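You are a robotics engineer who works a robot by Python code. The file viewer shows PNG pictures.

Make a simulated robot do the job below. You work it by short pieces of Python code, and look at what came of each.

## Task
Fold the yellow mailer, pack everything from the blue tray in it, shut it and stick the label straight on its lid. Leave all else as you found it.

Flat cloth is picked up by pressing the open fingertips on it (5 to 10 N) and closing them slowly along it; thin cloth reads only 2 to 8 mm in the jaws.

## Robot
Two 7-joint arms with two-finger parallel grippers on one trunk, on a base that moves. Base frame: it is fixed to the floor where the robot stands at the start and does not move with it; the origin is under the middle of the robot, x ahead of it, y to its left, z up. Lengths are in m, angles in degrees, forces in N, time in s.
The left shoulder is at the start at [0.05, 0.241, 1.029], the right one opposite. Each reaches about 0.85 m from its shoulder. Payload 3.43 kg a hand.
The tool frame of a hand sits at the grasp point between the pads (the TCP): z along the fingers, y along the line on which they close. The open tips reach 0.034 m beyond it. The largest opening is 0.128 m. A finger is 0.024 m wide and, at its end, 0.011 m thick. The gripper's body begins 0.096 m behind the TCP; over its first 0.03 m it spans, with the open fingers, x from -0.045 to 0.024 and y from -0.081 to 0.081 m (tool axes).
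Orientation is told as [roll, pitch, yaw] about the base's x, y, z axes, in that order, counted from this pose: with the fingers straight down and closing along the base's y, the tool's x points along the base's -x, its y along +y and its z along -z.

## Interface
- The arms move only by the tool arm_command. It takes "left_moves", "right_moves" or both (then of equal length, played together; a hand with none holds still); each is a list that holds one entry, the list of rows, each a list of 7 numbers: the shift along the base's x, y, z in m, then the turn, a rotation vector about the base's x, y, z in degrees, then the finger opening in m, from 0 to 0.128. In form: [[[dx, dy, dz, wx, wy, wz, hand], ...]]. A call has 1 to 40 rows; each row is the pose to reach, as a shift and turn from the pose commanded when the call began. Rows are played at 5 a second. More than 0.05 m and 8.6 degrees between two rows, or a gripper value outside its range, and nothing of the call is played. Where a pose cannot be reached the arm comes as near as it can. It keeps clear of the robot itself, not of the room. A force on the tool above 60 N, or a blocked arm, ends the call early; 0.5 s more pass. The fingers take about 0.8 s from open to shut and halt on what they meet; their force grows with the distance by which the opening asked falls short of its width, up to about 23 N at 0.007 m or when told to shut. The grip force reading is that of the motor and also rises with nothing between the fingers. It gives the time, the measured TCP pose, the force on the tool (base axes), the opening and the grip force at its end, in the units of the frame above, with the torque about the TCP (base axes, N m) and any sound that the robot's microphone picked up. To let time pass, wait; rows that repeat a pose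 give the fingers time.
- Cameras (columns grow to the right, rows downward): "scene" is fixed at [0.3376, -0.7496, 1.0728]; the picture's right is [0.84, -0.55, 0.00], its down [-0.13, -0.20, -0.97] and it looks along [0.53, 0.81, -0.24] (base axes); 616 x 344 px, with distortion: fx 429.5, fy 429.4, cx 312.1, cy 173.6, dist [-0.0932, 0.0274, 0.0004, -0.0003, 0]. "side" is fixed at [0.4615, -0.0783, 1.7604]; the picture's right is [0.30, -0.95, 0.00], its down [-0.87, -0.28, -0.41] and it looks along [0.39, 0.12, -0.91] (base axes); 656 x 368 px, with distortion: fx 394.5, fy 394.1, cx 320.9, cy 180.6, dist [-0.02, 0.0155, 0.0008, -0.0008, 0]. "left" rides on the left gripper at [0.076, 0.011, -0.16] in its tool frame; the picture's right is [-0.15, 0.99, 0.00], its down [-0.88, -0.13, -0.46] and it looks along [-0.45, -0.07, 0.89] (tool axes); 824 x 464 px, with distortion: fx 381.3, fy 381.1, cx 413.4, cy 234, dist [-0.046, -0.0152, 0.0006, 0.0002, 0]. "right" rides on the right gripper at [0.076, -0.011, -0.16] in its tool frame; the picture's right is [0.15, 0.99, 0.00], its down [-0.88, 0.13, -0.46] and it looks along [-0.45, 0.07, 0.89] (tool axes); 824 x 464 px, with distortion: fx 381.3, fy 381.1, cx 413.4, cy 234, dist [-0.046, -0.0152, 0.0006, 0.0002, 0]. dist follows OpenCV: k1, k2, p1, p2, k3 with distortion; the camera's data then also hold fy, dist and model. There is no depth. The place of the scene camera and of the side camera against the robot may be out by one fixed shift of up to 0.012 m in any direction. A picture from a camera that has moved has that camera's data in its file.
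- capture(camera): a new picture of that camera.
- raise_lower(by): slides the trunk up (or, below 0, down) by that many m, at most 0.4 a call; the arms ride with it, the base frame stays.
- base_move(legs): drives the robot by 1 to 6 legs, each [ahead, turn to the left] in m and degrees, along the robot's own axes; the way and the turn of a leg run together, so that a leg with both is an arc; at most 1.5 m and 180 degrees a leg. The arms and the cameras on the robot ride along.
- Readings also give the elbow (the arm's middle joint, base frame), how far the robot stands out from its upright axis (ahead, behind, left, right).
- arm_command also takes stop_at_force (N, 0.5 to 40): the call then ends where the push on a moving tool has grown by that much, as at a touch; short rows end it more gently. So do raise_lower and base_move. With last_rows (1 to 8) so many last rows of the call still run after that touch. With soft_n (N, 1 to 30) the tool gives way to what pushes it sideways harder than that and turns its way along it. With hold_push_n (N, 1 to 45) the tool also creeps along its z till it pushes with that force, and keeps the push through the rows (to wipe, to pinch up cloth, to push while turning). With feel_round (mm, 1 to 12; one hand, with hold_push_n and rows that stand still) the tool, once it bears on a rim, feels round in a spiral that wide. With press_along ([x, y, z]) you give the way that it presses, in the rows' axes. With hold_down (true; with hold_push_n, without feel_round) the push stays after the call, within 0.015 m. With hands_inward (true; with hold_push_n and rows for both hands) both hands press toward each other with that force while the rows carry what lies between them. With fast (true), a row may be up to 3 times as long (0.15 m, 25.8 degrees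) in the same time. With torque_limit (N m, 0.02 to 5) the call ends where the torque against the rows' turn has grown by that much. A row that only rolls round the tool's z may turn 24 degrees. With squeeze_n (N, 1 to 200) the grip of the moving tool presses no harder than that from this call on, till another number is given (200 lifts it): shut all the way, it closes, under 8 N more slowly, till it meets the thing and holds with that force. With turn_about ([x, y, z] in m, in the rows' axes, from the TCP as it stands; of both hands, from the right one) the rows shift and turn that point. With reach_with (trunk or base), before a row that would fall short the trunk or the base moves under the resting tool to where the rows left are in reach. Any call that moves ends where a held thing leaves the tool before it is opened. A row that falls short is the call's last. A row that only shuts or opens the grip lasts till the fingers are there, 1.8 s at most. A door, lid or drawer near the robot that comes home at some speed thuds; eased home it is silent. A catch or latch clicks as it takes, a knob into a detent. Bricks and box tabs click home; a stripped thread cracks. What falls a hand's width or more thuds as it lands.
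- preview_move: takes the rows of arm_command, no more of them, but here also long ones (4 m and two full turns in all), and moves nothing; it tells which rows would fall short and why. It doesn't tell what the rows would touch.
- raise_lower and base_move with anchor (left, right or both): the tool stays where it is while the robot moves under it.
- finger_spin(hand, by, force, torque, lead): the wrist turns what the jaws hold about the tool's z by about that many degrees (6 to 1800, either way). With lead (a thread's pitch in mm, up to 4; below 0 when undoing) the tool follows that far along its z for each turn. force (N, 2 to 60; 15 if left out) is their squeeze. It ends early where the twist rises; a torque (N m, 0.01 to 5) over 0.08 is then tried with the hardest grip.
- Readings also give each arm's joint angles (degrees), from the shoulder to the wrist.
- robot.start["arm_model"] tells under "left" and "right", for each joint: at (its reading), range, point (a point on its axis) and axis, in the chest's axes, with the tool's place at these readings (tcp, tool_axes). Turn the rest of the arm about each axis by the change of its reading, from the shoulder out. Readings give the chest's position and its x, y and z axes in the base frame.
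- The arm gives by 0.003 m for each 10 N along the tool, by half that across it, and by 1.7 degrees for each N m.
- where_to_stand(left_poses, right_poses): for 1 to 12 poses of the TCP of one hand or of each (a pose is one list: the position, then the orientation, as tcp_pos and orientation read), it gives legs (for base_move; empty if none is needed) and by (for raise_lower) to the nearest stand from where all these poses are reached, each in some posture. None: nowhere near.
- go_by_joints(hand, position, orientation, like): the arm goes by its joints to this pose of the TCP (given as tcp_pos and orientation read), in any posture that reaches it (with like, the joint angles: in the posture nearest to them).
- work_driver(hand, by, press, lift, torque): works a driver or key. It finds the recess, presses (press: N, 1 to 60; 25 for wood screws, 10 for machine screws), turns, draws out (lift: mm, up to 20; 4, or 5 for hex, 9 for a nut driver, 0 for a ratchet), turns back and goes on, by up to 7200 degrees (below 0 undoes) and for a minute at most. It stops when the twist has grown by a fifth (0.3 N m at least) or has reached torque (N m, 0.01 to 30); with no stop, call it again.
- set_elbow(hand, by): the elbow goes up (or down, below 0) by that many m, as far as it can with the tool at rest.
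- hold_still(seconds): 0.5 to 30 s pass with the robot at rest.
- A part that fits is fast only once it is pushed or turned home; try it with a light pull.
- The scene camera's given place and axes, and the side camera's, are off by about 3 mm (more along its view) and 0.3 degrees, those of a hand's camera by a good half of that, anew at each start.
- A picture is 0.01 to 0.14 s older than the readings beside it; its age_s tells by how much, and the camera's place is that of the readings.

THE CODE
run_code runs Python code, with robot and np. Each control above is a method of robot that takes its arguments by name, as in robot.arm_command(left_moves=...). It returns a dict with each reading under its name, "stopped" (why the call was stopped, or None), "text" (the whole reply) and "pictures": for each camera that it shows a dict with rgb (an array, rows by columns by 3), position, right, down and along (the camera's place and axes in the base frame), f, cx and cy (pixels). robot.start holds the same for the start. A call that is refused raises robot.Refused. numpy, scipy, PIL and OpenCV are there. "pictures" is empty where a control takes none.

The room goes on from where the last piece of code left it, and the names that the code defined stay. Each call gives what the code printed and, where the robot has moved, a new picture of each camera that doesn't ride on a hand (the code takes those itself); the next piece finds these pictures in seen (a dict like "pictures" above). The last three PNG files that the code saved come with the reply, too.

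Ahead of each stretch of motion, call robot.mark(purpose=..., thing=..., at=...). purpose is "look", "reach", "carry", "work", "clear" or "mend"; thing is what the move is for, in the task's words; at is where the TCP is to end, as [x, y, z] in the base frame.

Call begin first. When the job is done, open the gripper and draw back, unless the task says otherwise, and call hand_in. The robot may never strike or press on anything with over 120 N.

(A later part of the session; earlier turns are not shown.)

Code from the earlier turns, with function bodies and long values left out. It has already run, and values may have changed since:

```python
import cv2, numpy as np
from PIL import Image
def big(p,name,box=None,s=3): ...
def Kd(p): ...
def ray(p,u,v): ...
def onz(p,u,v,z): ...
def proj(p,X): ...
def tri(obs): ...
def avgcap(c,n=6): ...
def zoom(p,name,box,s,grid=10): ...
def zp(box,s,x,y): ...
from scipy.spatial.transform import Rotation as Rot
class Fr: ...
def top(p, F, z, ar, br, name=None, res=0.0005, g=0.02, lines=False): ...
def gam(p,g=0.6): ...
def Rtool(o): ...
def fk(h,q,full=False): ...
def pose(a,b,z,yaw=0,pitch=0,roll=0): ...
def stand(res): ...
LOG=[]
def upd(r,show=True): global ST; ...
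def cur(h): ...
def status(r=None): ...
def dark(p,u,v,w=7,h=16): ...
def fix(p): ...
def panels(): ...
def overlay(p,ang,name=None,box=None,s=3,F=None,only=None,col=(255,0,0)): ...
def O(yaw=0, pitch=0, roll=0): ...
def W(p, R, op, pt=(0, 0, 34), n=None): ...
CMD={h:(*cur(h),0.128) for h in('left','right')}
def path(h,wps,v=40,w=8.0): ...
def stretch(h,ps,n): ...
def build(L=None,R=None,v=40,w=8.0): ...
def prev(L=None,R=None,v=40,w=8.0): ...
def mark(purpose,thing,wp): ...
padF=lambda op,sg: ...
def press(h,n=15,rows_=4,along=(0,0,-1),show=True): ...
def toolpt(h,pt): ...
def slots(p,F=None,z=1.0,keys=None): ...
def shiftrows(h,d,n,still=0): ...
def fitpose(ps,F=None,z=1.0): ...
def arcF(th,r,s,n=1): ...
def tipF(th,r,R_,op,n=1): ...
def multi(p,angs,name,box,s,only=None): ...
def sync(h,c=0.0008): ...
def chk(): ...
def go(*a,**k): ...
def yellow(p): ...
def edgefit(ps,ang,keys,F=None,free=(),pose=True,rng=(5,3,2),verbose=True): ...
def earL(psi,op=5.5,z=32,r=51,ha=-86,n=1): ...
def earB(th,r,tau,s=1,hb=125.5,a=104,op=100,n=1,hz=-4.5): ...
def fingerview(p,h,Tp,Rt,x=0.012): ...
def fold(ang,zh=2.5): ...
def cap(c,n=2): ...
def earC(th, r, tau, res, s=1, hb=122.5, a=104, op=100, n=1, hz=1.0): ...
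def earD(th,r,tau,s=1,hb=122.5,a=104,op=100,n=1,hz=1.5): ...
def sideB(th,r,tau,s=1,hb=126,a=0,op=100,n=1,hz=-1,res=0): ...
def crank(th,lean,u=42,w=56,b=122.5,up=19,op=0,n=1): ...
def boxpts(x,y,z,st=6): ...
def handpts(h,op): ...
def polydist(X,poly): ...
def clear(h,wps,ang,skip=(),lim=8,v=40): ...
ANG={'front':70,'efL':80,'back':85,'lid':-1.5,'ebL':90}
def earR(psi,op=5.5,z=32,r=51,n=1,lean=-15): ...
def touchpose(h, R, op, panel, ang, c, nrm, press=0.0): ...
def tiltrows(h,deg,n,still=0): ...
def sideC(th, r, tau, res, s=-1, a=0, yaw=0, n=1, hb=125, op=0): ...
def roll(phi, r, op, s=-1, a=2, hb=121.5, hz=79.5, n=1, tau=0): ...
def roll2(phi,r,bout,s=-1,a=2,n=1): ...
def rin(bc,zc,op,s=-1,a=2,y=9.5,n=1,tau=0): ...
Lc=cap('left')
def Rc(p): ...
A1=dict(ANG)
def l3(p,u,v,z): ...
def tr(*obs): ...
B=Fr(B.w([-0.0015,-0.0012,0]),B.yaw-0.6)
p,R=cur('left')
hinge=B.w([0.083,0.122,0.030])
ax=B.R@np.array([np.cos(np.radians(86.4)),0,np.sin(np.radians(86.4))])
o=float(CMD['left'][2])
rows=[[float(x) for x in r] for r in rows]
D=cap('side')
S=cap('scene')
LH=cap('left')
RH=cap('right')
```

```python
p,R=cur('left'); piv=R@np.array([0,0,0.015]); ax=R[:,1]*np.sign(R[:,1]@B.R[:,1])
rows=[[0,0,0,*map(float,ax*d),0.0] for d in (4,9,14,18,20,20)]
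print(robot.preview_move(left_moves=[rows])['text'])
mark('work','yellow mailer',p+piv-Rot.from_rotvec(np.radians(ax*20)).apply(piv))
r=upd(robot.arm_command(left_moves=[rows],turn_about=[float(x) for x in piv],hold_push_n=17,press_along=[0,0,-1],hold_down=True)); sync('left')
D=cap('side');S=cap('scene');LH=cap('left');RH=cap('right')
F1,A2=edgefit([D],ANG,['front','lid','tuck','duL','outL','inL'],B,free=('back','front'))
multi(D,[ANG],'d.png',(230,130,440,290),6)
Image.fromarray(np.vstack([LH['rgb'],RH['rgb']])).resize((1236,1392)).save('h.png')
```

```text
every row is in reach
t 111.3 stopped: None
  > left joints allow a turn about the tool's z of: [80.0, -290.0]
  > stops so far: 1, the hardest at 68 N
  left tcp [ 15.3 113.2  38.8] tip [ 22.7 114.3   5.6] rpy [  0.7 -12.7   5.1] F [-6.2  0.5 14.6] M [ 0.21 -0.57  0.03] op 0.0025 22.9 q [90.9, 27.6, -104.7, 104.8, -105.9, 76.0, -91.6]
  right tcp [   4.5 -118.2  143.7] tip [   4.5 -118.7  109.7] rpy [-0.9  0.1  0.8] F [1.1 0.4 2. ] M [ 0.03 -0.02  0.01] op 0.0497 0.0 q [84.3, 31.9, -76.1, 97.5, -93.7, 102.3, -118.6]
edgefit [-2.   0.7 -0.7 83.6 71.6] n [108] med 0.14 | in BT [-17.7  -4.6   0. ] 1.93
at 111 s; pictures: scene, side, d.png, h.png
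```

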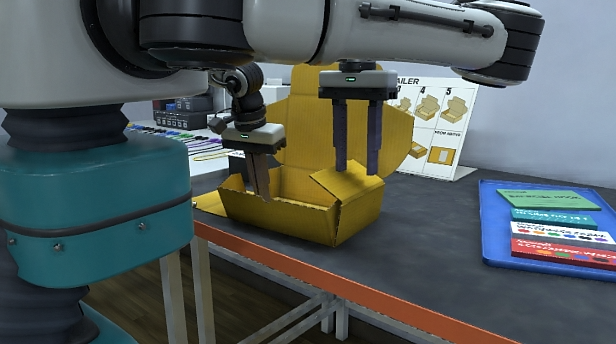

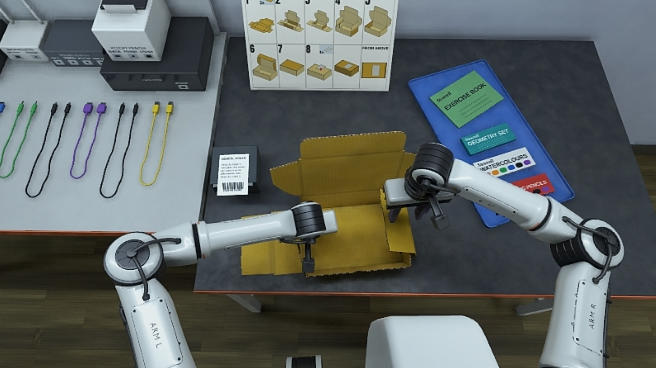

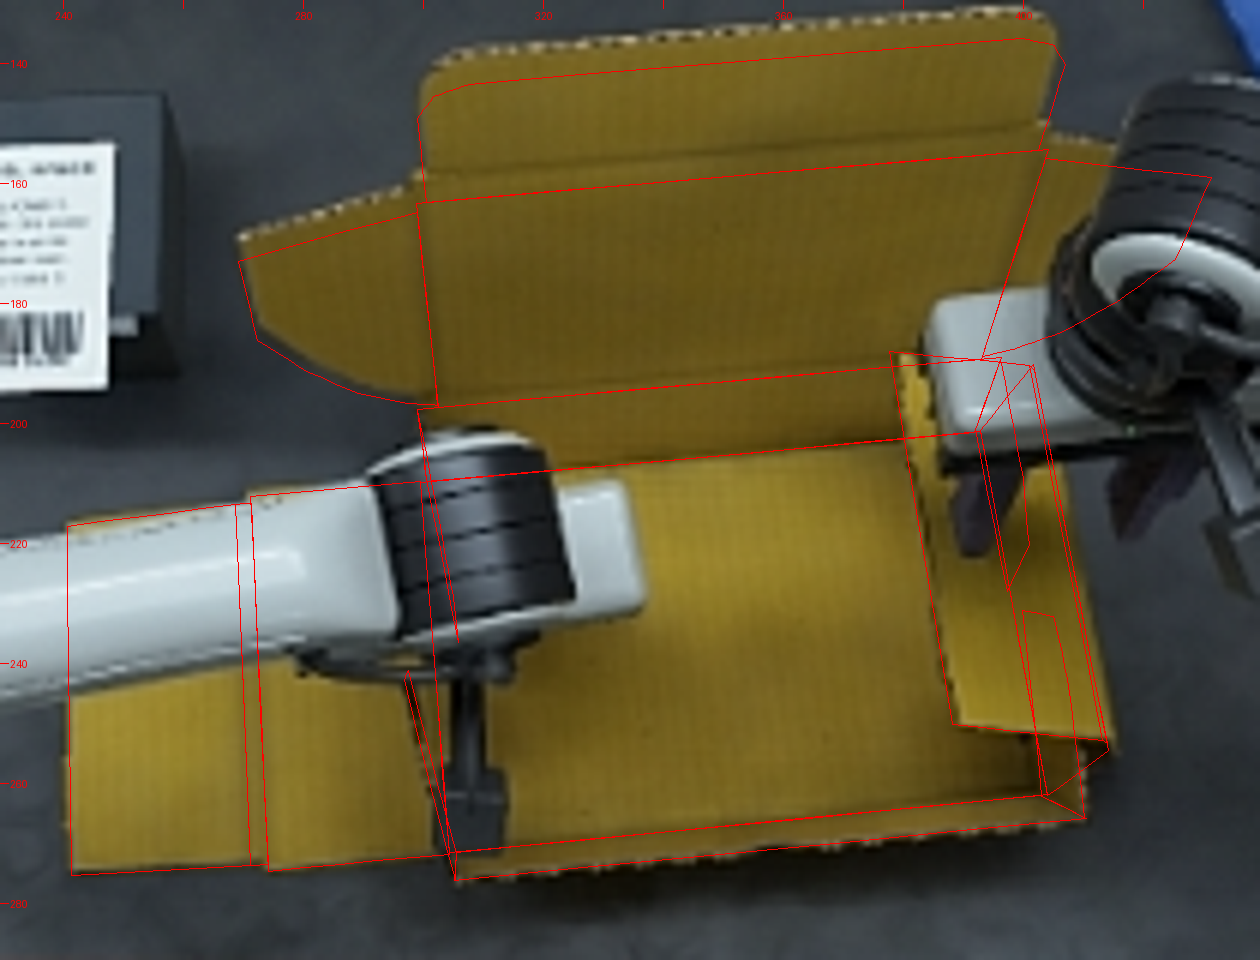

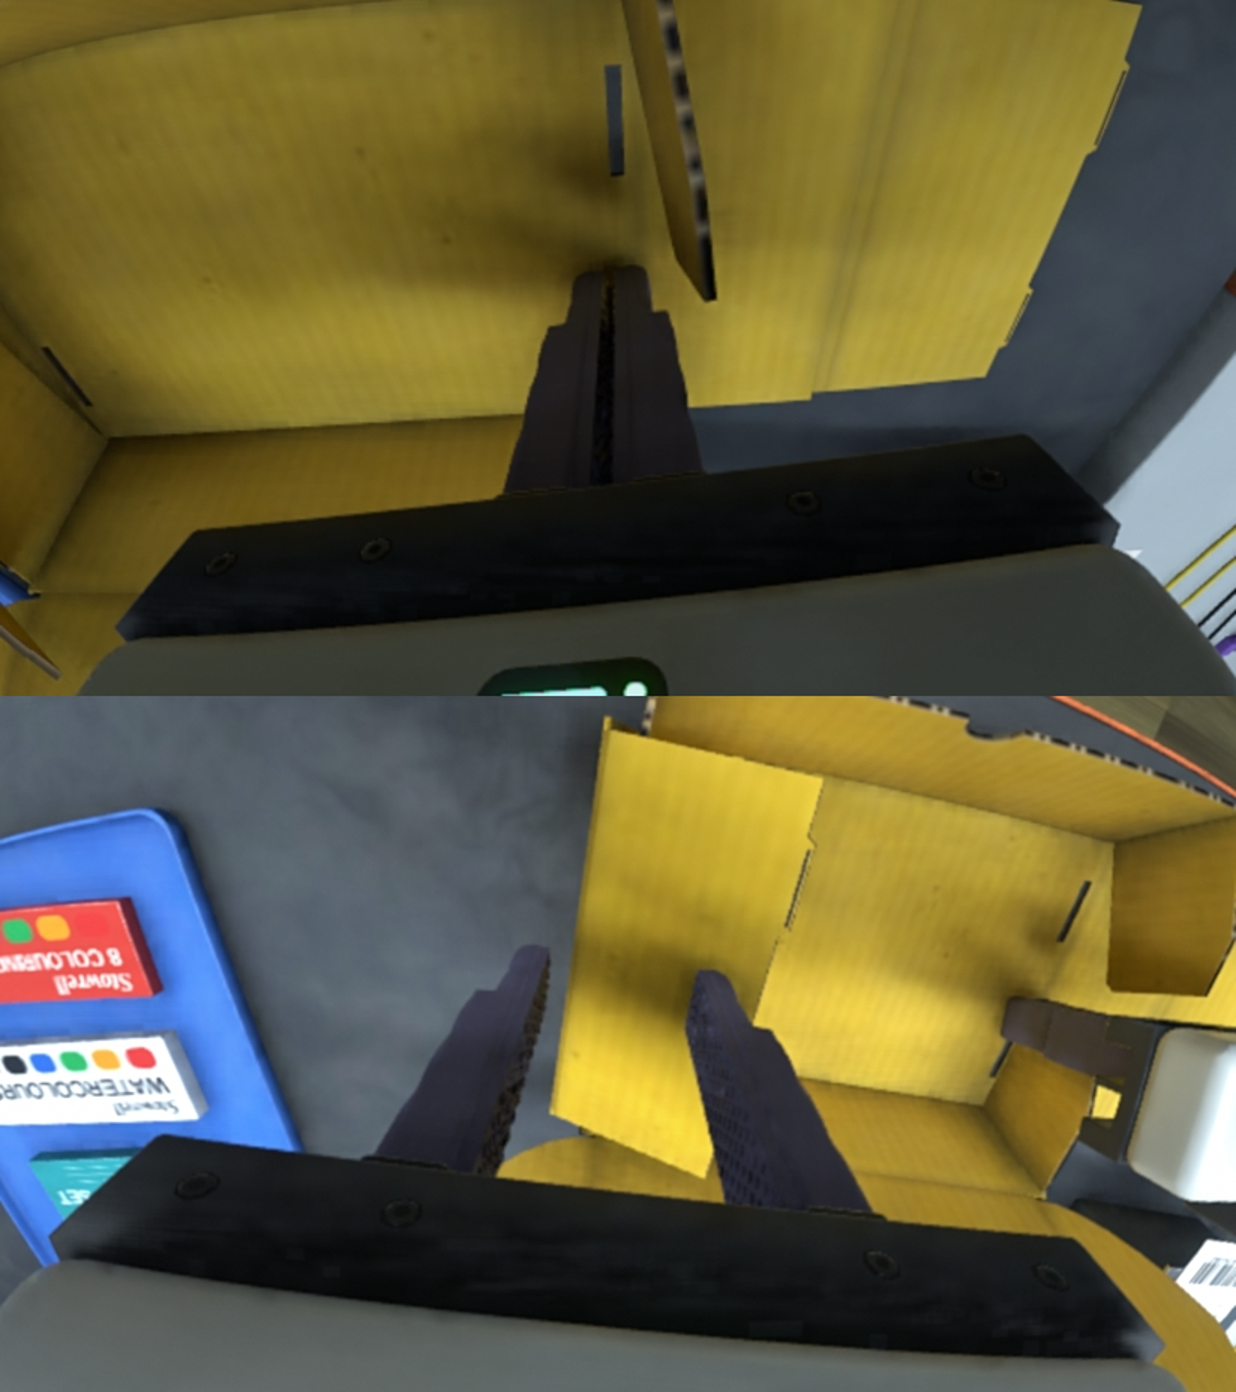

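```python
ANG.update(back=83.5,front=71.6)
sync('right')
print(((B.l(CMD['right'][0]))*1000).round(1))
wps=[rin(-78.5,101,51,a=4.5,n=2),rin(-74,92,54,a=4.5,n=2),rin(-72,81,56,a=4.5,n=2)]
r=prev(R=wps)
if 'every row' in r['text']:
    mark('work','yellow mailer',wps[-1]); r=go(R=wps,stop_at_force=7)
D=cap('side');S=cap('scene');LH=cap('left');RH=cap('right')
F1,A2=edgefit([D],ANG,['front','lid','tuck','duL','outL','inL'],B,free=('back','front'))
A1=dict(ANG);A1.update(outR=85,brR=47.5,inR=47.5,front=A2['front'])
multi(S,[A1],'s.png',(190,130,400,260),6)
Image.fromarray(np.vstack([LH['rgb'],RH['rgb']])).resize((1236,1392)).save('h.png')
```

```text
[   3.6 -118.5  142.1]
Traceback (most recent call last):
  File "code69", line 6, in <module>
    r=prev(R=wps)
  File "code11", line 83, in prev
    ps,kw=build(L,R,v,w); r=robot.preview_move(**kw); print(len(list(ps.values())[0]),'rows:',r['text']); return r
          ~~~~~^^^^^^^^^
  File "code11", line 81, in build
    return ps,{h+'_moves':[rows(h,x)] for h,x in ps.items()}
                           ~~~~^^^^^
TypeError: 'list' object is not callable
at 111 s; pictures: none, as the robot has not moved
```

```python
def rows(h,ps):
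    p0,R0_,_=CMD[h]
    return [[*map(float,p-p0),*map(float,np.degrees(Rot.from_matrix(R@R0_.T).as_rotvec())),float(np.clip(o,0,0.128))] for p,R,o in ps]
import types
KEEP={k:v for k,v in globals().items() if isinstance(v,(types.FunctionType,type))}
print(sorted(KEEP))
```

```text
['Fr', 'Kd', 'O', 'Rc', 'Rot', 'Rtool', 'Slerp', 'W', '_fold', '_go', 'arcF', 'avgcap', 'big', 'boxpts', 'build', 'cap', 'chk', 'clear', 'crank', 'cur', 'dark', 'earB', 'earC', 'earD', 'earL', 'earR', 'edgefit', 'fingerview', 'fitpose', 'fix', 'fk', 'fold', 'gam', 'go', 'handpts', 'l3', 'least_squares', 'mark', 'multi', 'onz', 'overlay', 'padF', 'panels', 'path', 'polydist', 'pose', 'press', 'prev', 'proj', 'ray', 'rin', 'roll', 'roll2', 'rows', 'shiftrows', 'sideB', 'sideC', 'slots', 'stand', 'status', 'stretch', 'sync', 'tiltrows', 'tipF', 'toolpt', 'top', 'touchpose', 'tr', 'tri', 'upd', 'yellow', 'zoom', 'zp']
at 111 s; pictures: none, as the robot has not moved
```

```python
wps=[rin(-78.5,101,51,a=4.0,n=2),rin(-74,92,54,a=4.0,n=2),rin(-72,81,56,a=4.0,n=2)]
print(np.round(rows('right',path('right',wps)),4))
r=prev(R=wps)
if 'every row' in r['text']:
    mark('work','yellow mailer',wps[-1]); r=go(R=wps,stop_at_force=7)
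def look(): 
    global D,S,LH,RH
    D=cap('side');S=cap('scene');LH=cap('left');RH=cap('right')
    Image.fromarray(np.vstack([LH['rgb'],RH['rgb']])).resize((1236,1392)).save('h.png')
look()
F1,A2=edgefit([D],ANG,['front','lid','tuck','duL','outL','inL'],B,free=('back','front'))
A1=dict(ANG);A1.update(outR=85,brR=47.5,inR=47.5,front=A2['front'])
multi(S,[A1],'s.png',(190,130,400,260),6)
```

```text
[[-0.0158  0.0373 -0.0018  0.2163  0.0667 -0.2075  0.0503]
 [-0.0316  0.0746 -0.0035  0.4327  0.1335 -0.415   0.0505]
 [-0.0473  0.1119 -0.0053  0.649   0.2002 -0.6225  0.0507]
 [-0.0631  0.1492 -0.0071  0.8653  0.267  -0.83    0.051 ]
 [-0.0619  0.1464 -0.0116  0.8653  0.267  -0.83    0.0525]
 [-0.0608  0.1437 -0.0161  0.8653  0.267  -0.83    0.054 ]
 [-0.0602  0.1423 -0.0216  0.8653  0.267  -0.83    0.055 ]
 [-0.0596  0.1409 -0.0271  0.8653  0.267  -0.83    0.056 ]]
8 rows: right hand would fall short: row 4, 5, 6, 7, 8 (row 4: the arm would meet the other arm; short by 0.036 m and 0.0 degrees; the last pose is in reach with the trunk moved by 0.1 m; with reach_with the robot looks for a place from which the rows are in reach)
edgefit [-1.9  0.7 -0.7 83.6 71.6] n [108] med 0.15 | in BT [-17.7  -4.7   0. ] 1.96
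at 111 s; pictures: scene, side, h.png, s.png
```

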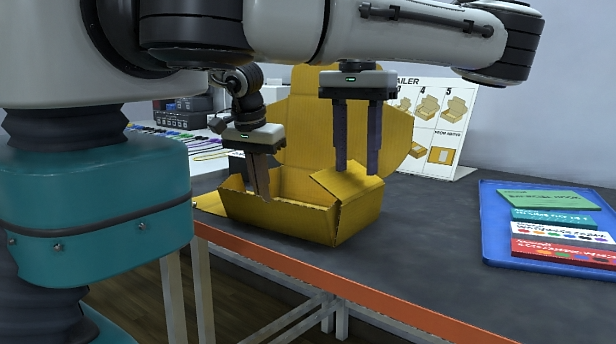

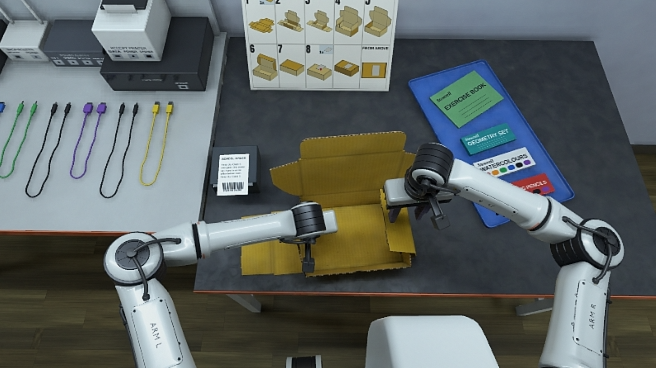

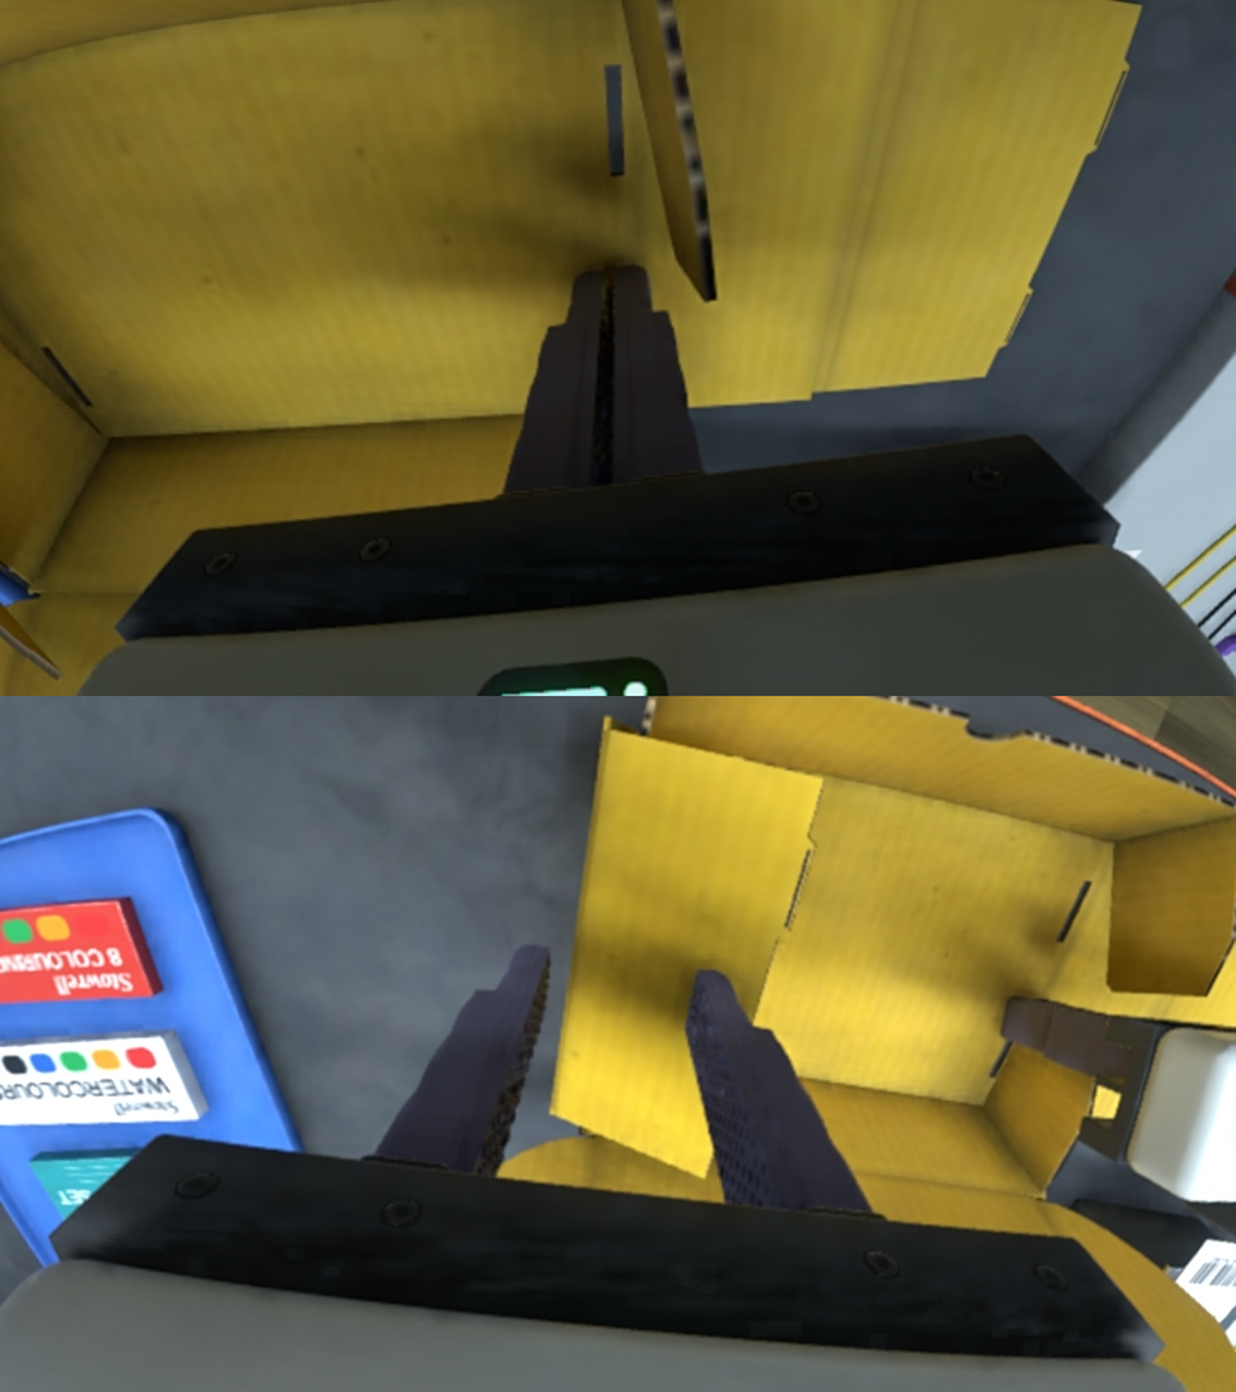

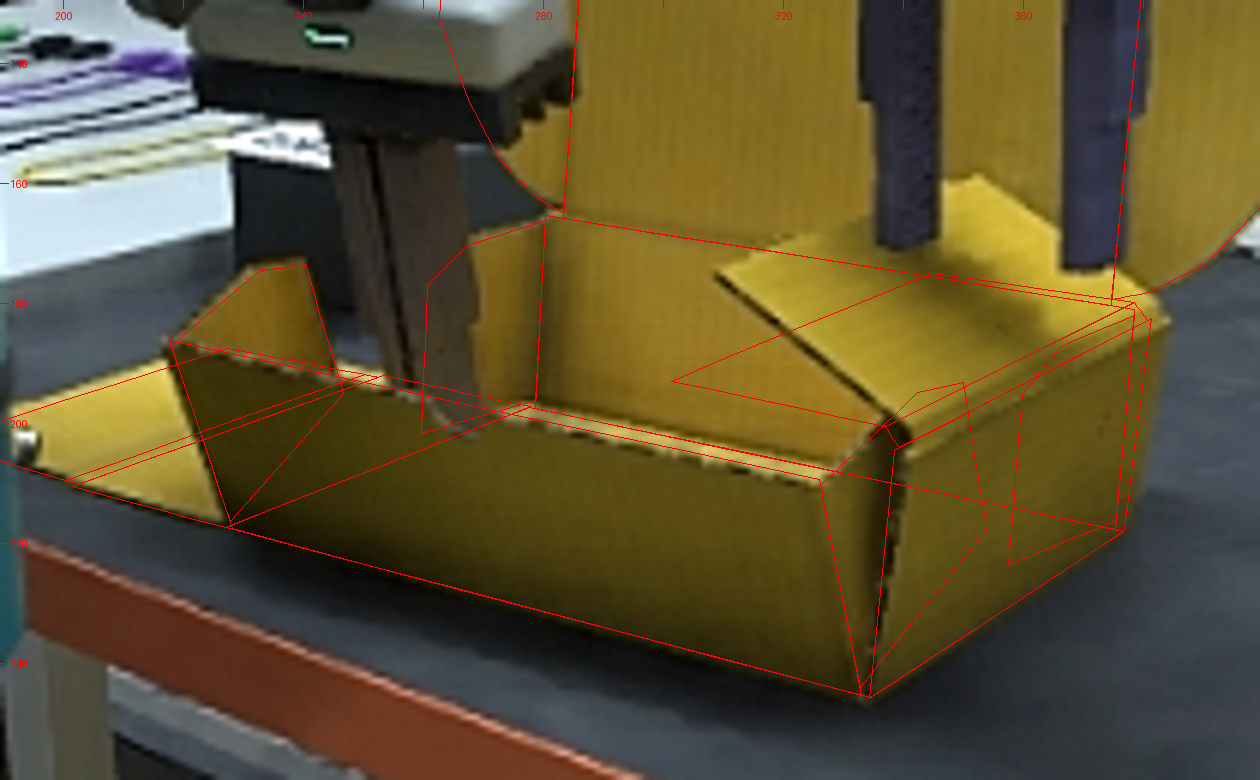

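```python
def run(purpose,thing,L=None,R=None,maxmm=60,v=40,w=8.0,at=None,**opt):
    ps,kw=build(L,R,v,w)
    for h,x in ps.items():
        dmax=max(np.linalg.norm(q[0]-CMD[h][0]) for q in x)*1000
        if dmax>maxmm: print('NOT RUN: travel',h,round(dmax)); return None
    t=robot.preview_move(**kw)['text']
    if 'every row' not in t or 'short' in t: print('NOT RUN:',t); return None
    print(len(list(ps.values())[0]),'rows')
    mark(purpose,thing,(R if (R and at!='left') else L)[-1])
    return go(L=L,R=R,v=v,w=w,**opt)
KEEP['run']=run;KEEP['look']=look
wps=[rin(78.5,101,51,a=4.0,n=2),rin(74,92,54,a=4.0,n=2),rin(72,81,56,a=4.0,n=2)]
r=run('work','yellow mailer',R=wps,maxmm=40,stop_at_force=7)
look()
F1,A2=edgefit([D],ANG,['front','lid','tuck','duL','outL','inL'],B,free=('back','front'))
A1=dict(ANG);A1.update(outR=85,brR=47.5,inR=47.5,front=A2['front'])
multi(S,[A1],'s.png',(190,130,400,260),6)
```

```text
6 rows
t 112.8 stopped: stopped in row 5 (right hand): the force on the tool changed by as much as was asked; the commanded pose now lies on the row's line, as far along as the tool got
  > right joints allow a turn about the tool's z of: [290.0, -50.0]
  > stops so far: 1, the hardest at 68 N
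  > stopped in row 5 (right hand): the force on the tool changed by as much as was asked; the commanded pose now lies on the row's line, as far along as the tool got
  left tcp [ 14.5 113.3  37.5] tip [ 21.9 114.4   4.3] rpy [  0.6 -12.6   5.2] F [-4.8  0.6 15.9] M [ 0.2  -0.56  0.08] op 0.0023 23.4 q [90.6, 27.6, -104.8, 104.8, -106.1, 75.8, -91.6]
  right tcp [   4.5 -111.8  137. ] tip [   4.5 -111.3  103. ] rpy [0.8 0.  0. ] F [0.4 0.1 2.5] M [ 0.15 -0.01 -0.02] op 0.0531 0.5 q [83.2, 31.9, -75.9, 97.7, -94.0, 100.5, -117.8]
edgefit [-1.7  0.9 -0.9 85.1 72.5] n [106] med 0.17 | in BT [-17.5  -4.5   0. ] 1.75
at 113 s; pictures: scene, side, h.png, s.png
```

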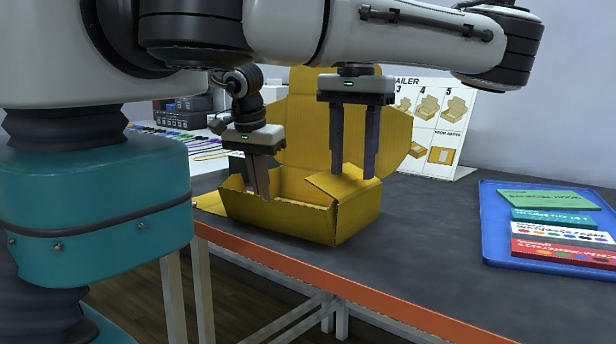

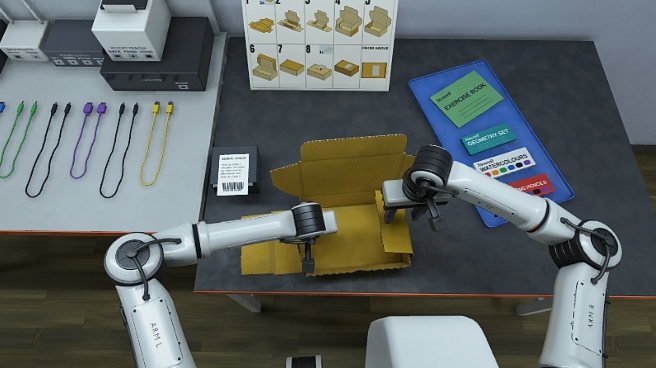

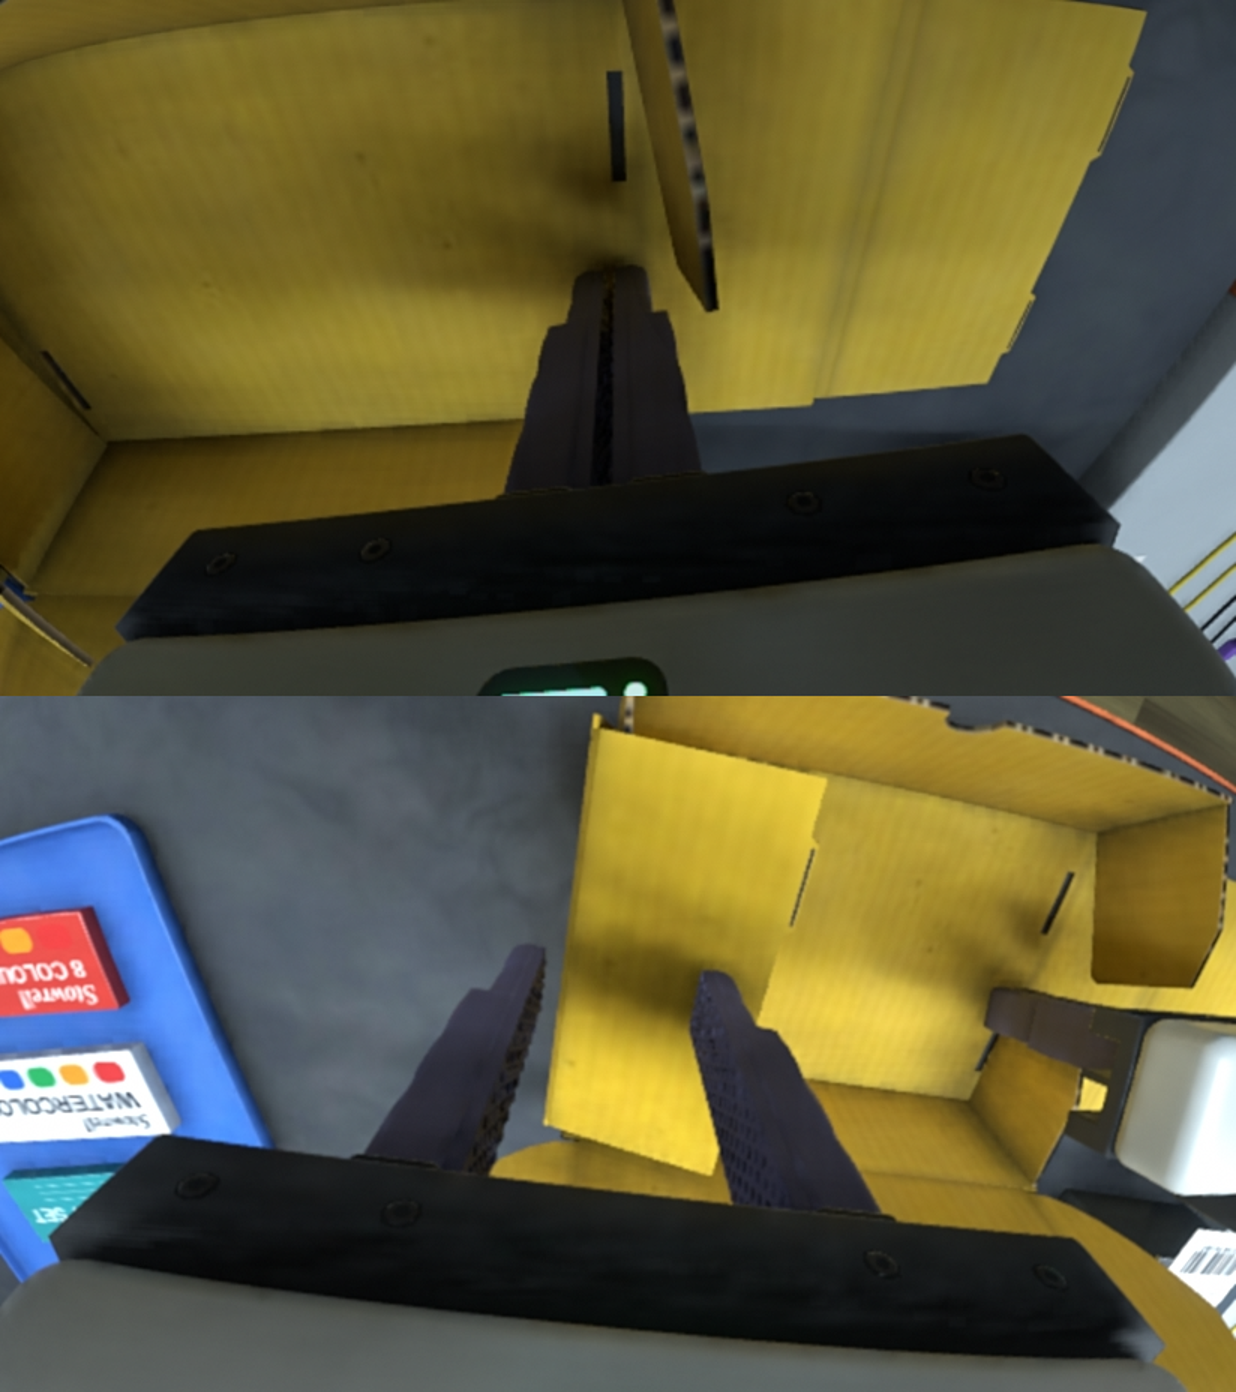

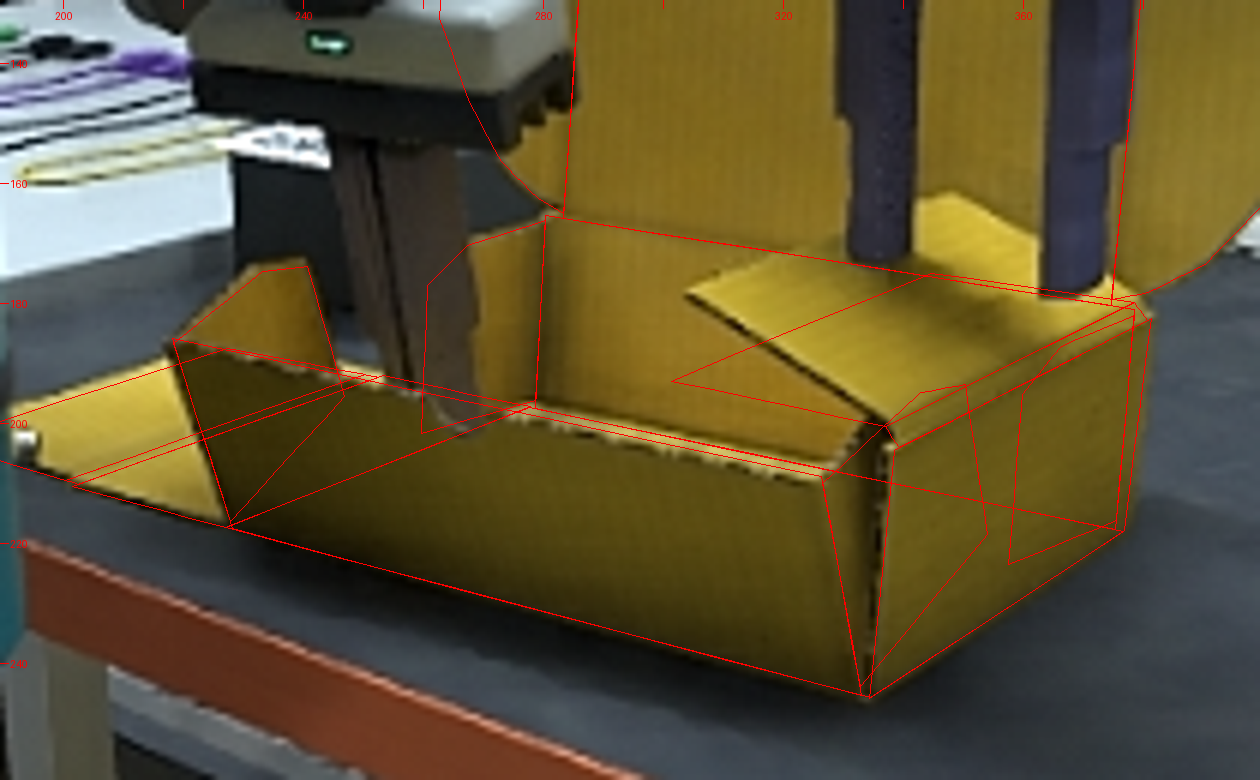

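```python
S=cap('scene',8);D=cap('side',8);RH=cap('right',4)
def gz(p,box,s,g=0.6):
    q=dict(p); q['rgb']=(255*(p['rgb']/255.)**g).astype(np.uint8); return zoom(q,None,box,s)
KEEP['gz']=gz
gz(S,(295,155,390,255),12).save('s.png')
gz(D,(375,225,425,275),20).save('d.png')
gz(RH,(370,0,570,120),6).save('r.png')
print(LOG[-1])
```

```text
time: 112.8
left_tcp_pos: [0.7274, 0.0447, 0.8193]
left_orientation: [0.6, -12.6, 28.3]
left_contact_force: [-4.7, -1.3, 15.9]
left_still pressing with: 17
left_moment: [0.4, -0.44, 0.08]
left_opening: 0.0023
left_finger_force: 23.4
left_joint angles: [90.6, 27.6, -104.8, 104.8, -106.1, 75.8, -91.6]
left_elbow: [0.5106, 0.2491, 1.1245]
right_tcp_pos: [0.8064, -0.1663, 0.9188]
right_orientation: [0.8, 0.0, 23.1]
right_contact_force: [0.3, 0.2, 2.5]
right_moment: [0.14, 0.05, -0.02]
right_opening: 0.0531
right_finger_force: 0.5
right_joint angles: [83.2, 31.9, -75.9, 97.7, -94.0, 100.5, -117.8]
right_elbow: [0.7644, -0.4626, 1.0992]
right joints allow a turn about the tool's z of: [290.0, -50.0]
trunk travel left (down, up): [-0.296, 0.105]
robot x, y, heading: [0.3272, -0.2123, 20.9]
stands out: [0.51, 0.28, 0.43, 0.455]
chest position: [0.3252, -0.2095, 1.1246]
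chest axes: [[0.9354, 0.3536, 0.002], [-0.3536, 0.9354, 0.0002], [-0.0018, -0.0009, 1.0]]
stops so far: 1, the hardest at 68 N
stopped in row 5 (right hand): the force on the tool changed by as much as was asked; the commanded pose now lies on the row's line, as far along as the tool got
at 113 s; pictures: s.png, d.png, r.png
```

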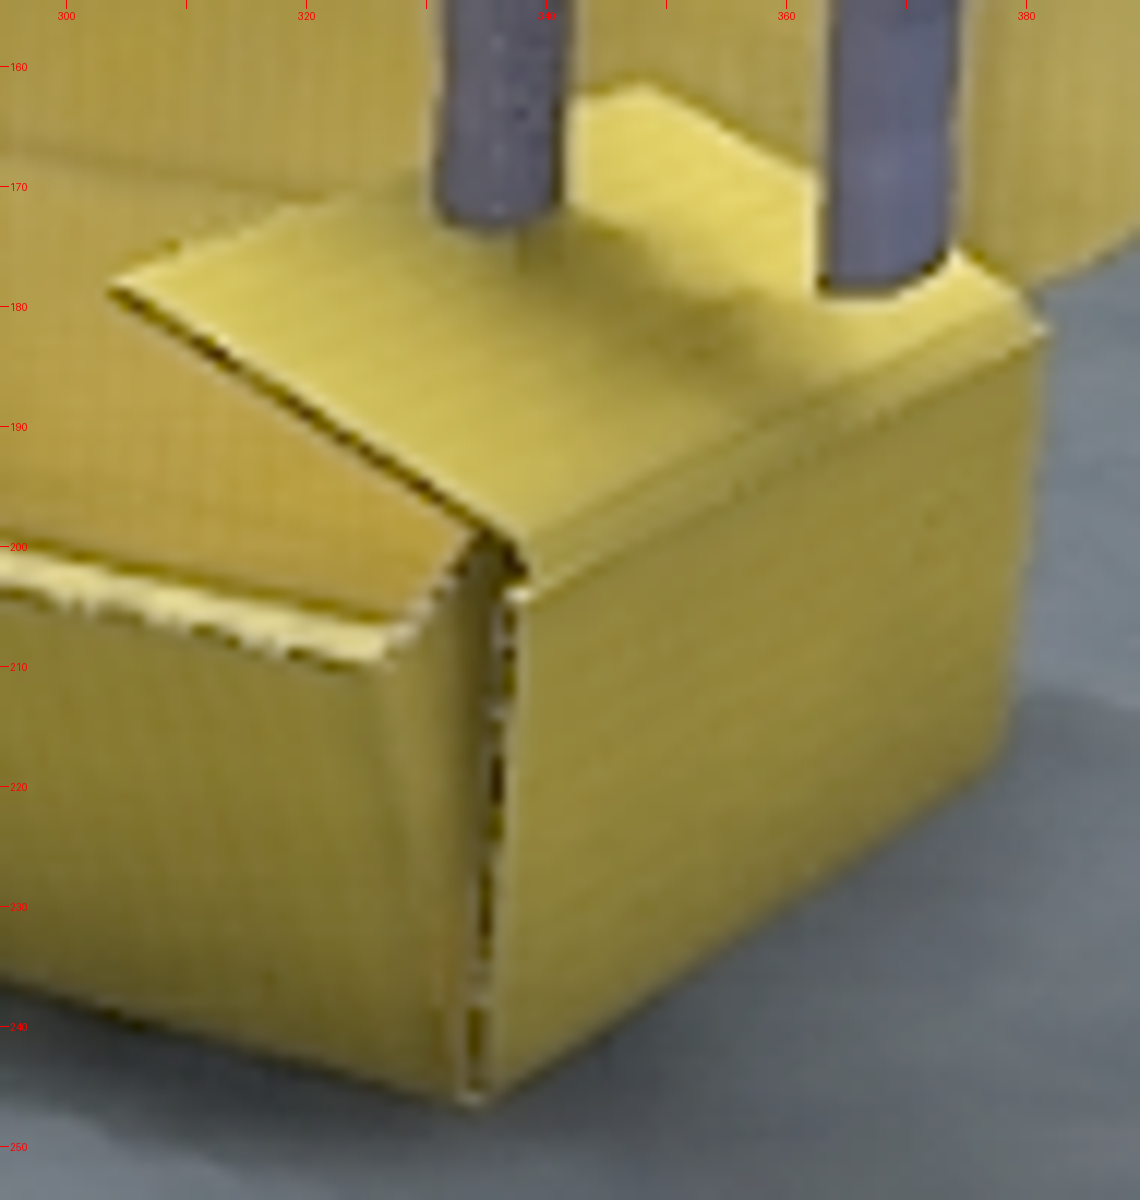

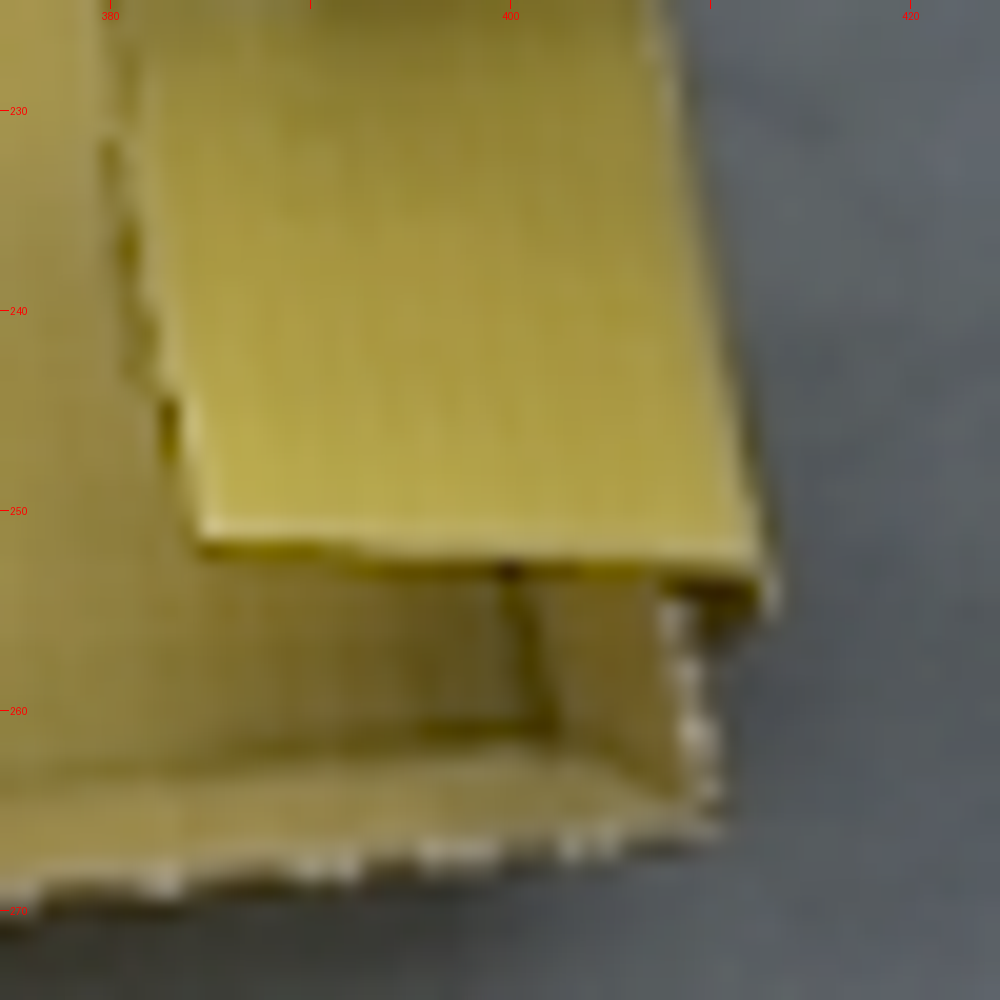

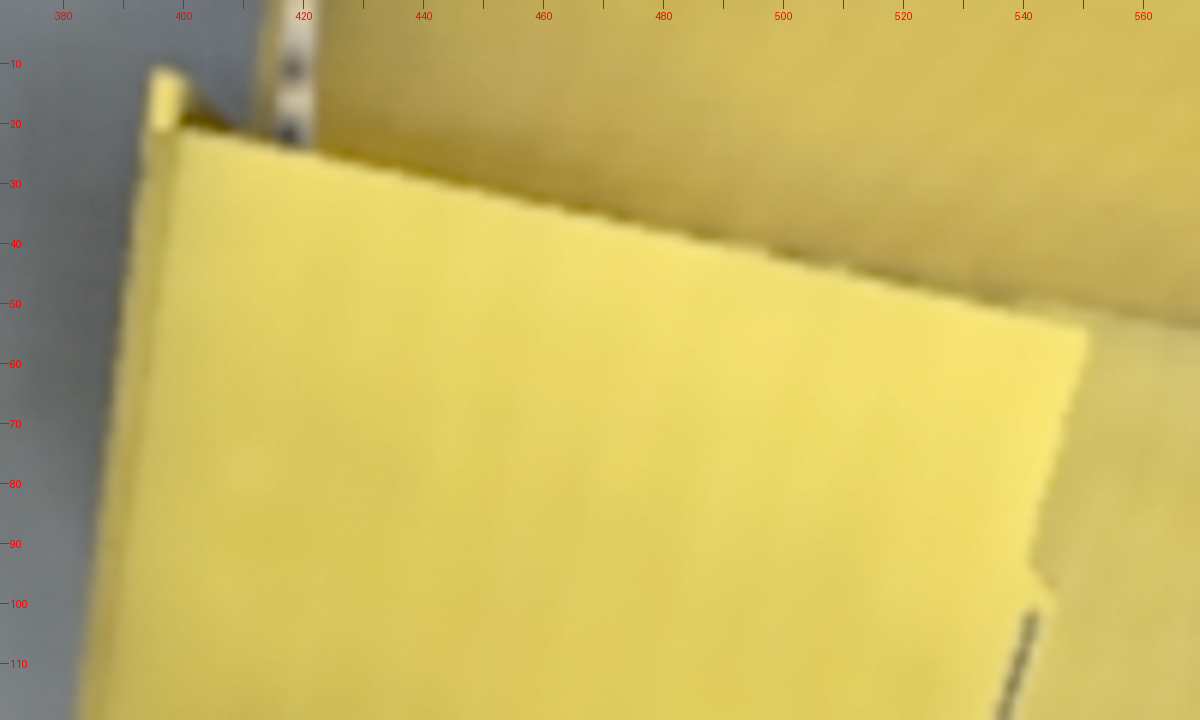

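```python
B=Fr(B.w([-0.0015,0.0007,0]),B.yaw-0.8)
ANG.update(back=85.1,front=72.5,outR=85,brR=36,inR=36)
p,R=cur('left'); piv=B.w([0.0815,0.114,0.0015])-p; ax=B.R[:,1]
un=B.R@np.array([-0.001,0,0.0045])
rw=[[*map(float,un),*map(float,ax*d),0.0] for d in (1,3.5,6,8)]
print(robot.preview_move(left_moves=[rw])['text'])
mark('work','yellow mailer',p+piv-Rot.from_rotvec(np.radians(ax*8)).apply(piv))
r=upd(robot.arm_command(left_moves=[rw],turn_about=[float(x) for x in piv])); sync('left',0.00035)
look()
A1=dict(ANG);A1.update(back=77)
F1,A2=edgefit([D],A1,['front','lid','tuck','duL','outL','inL'],B,free=('back','front'),rng=(7,4,3,2))
multi(S,[A2],'s.png',(190,130,400,260),6)
```

```text
every row is in reach
t 114.1 stopped: None
  > left joints allow a turn about the tool's z of: [70.0, -270.0]
  > stops so far: 1, the hardest at 68 N
  left tcp [ 19.9 112.   46.4] tip [ 22.2 113.1  12.5] rpy [ 1.4 -4.2  5.8] F [-0.5  0.6 10.2] M [ 0.17 -0.4   0.02] op 0.0023 23.5 q [90.7, 25.9, -101.9, 96.1, -95.1, 78.9, -101.4]
  right tcp [   8.3 -113.   135.7] tip [   8.2 -113.   101.7] rpy [-0.   0.2  0.7] F [-1.6  0.9  3.1] M [0.12 0.07 0.05] op 0.0549 0.4 q [83.3, 31.5, -76.2, 97.4, -94.1, 101.0, -117.4]
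edgefit [ 0.   0.3  0.  77.  72. ] n [110] med 0.14 | in BT [-17.2  -4.3   0. ] 1.84
at 114 s; pictures: scene, side, h.png, s.png
```

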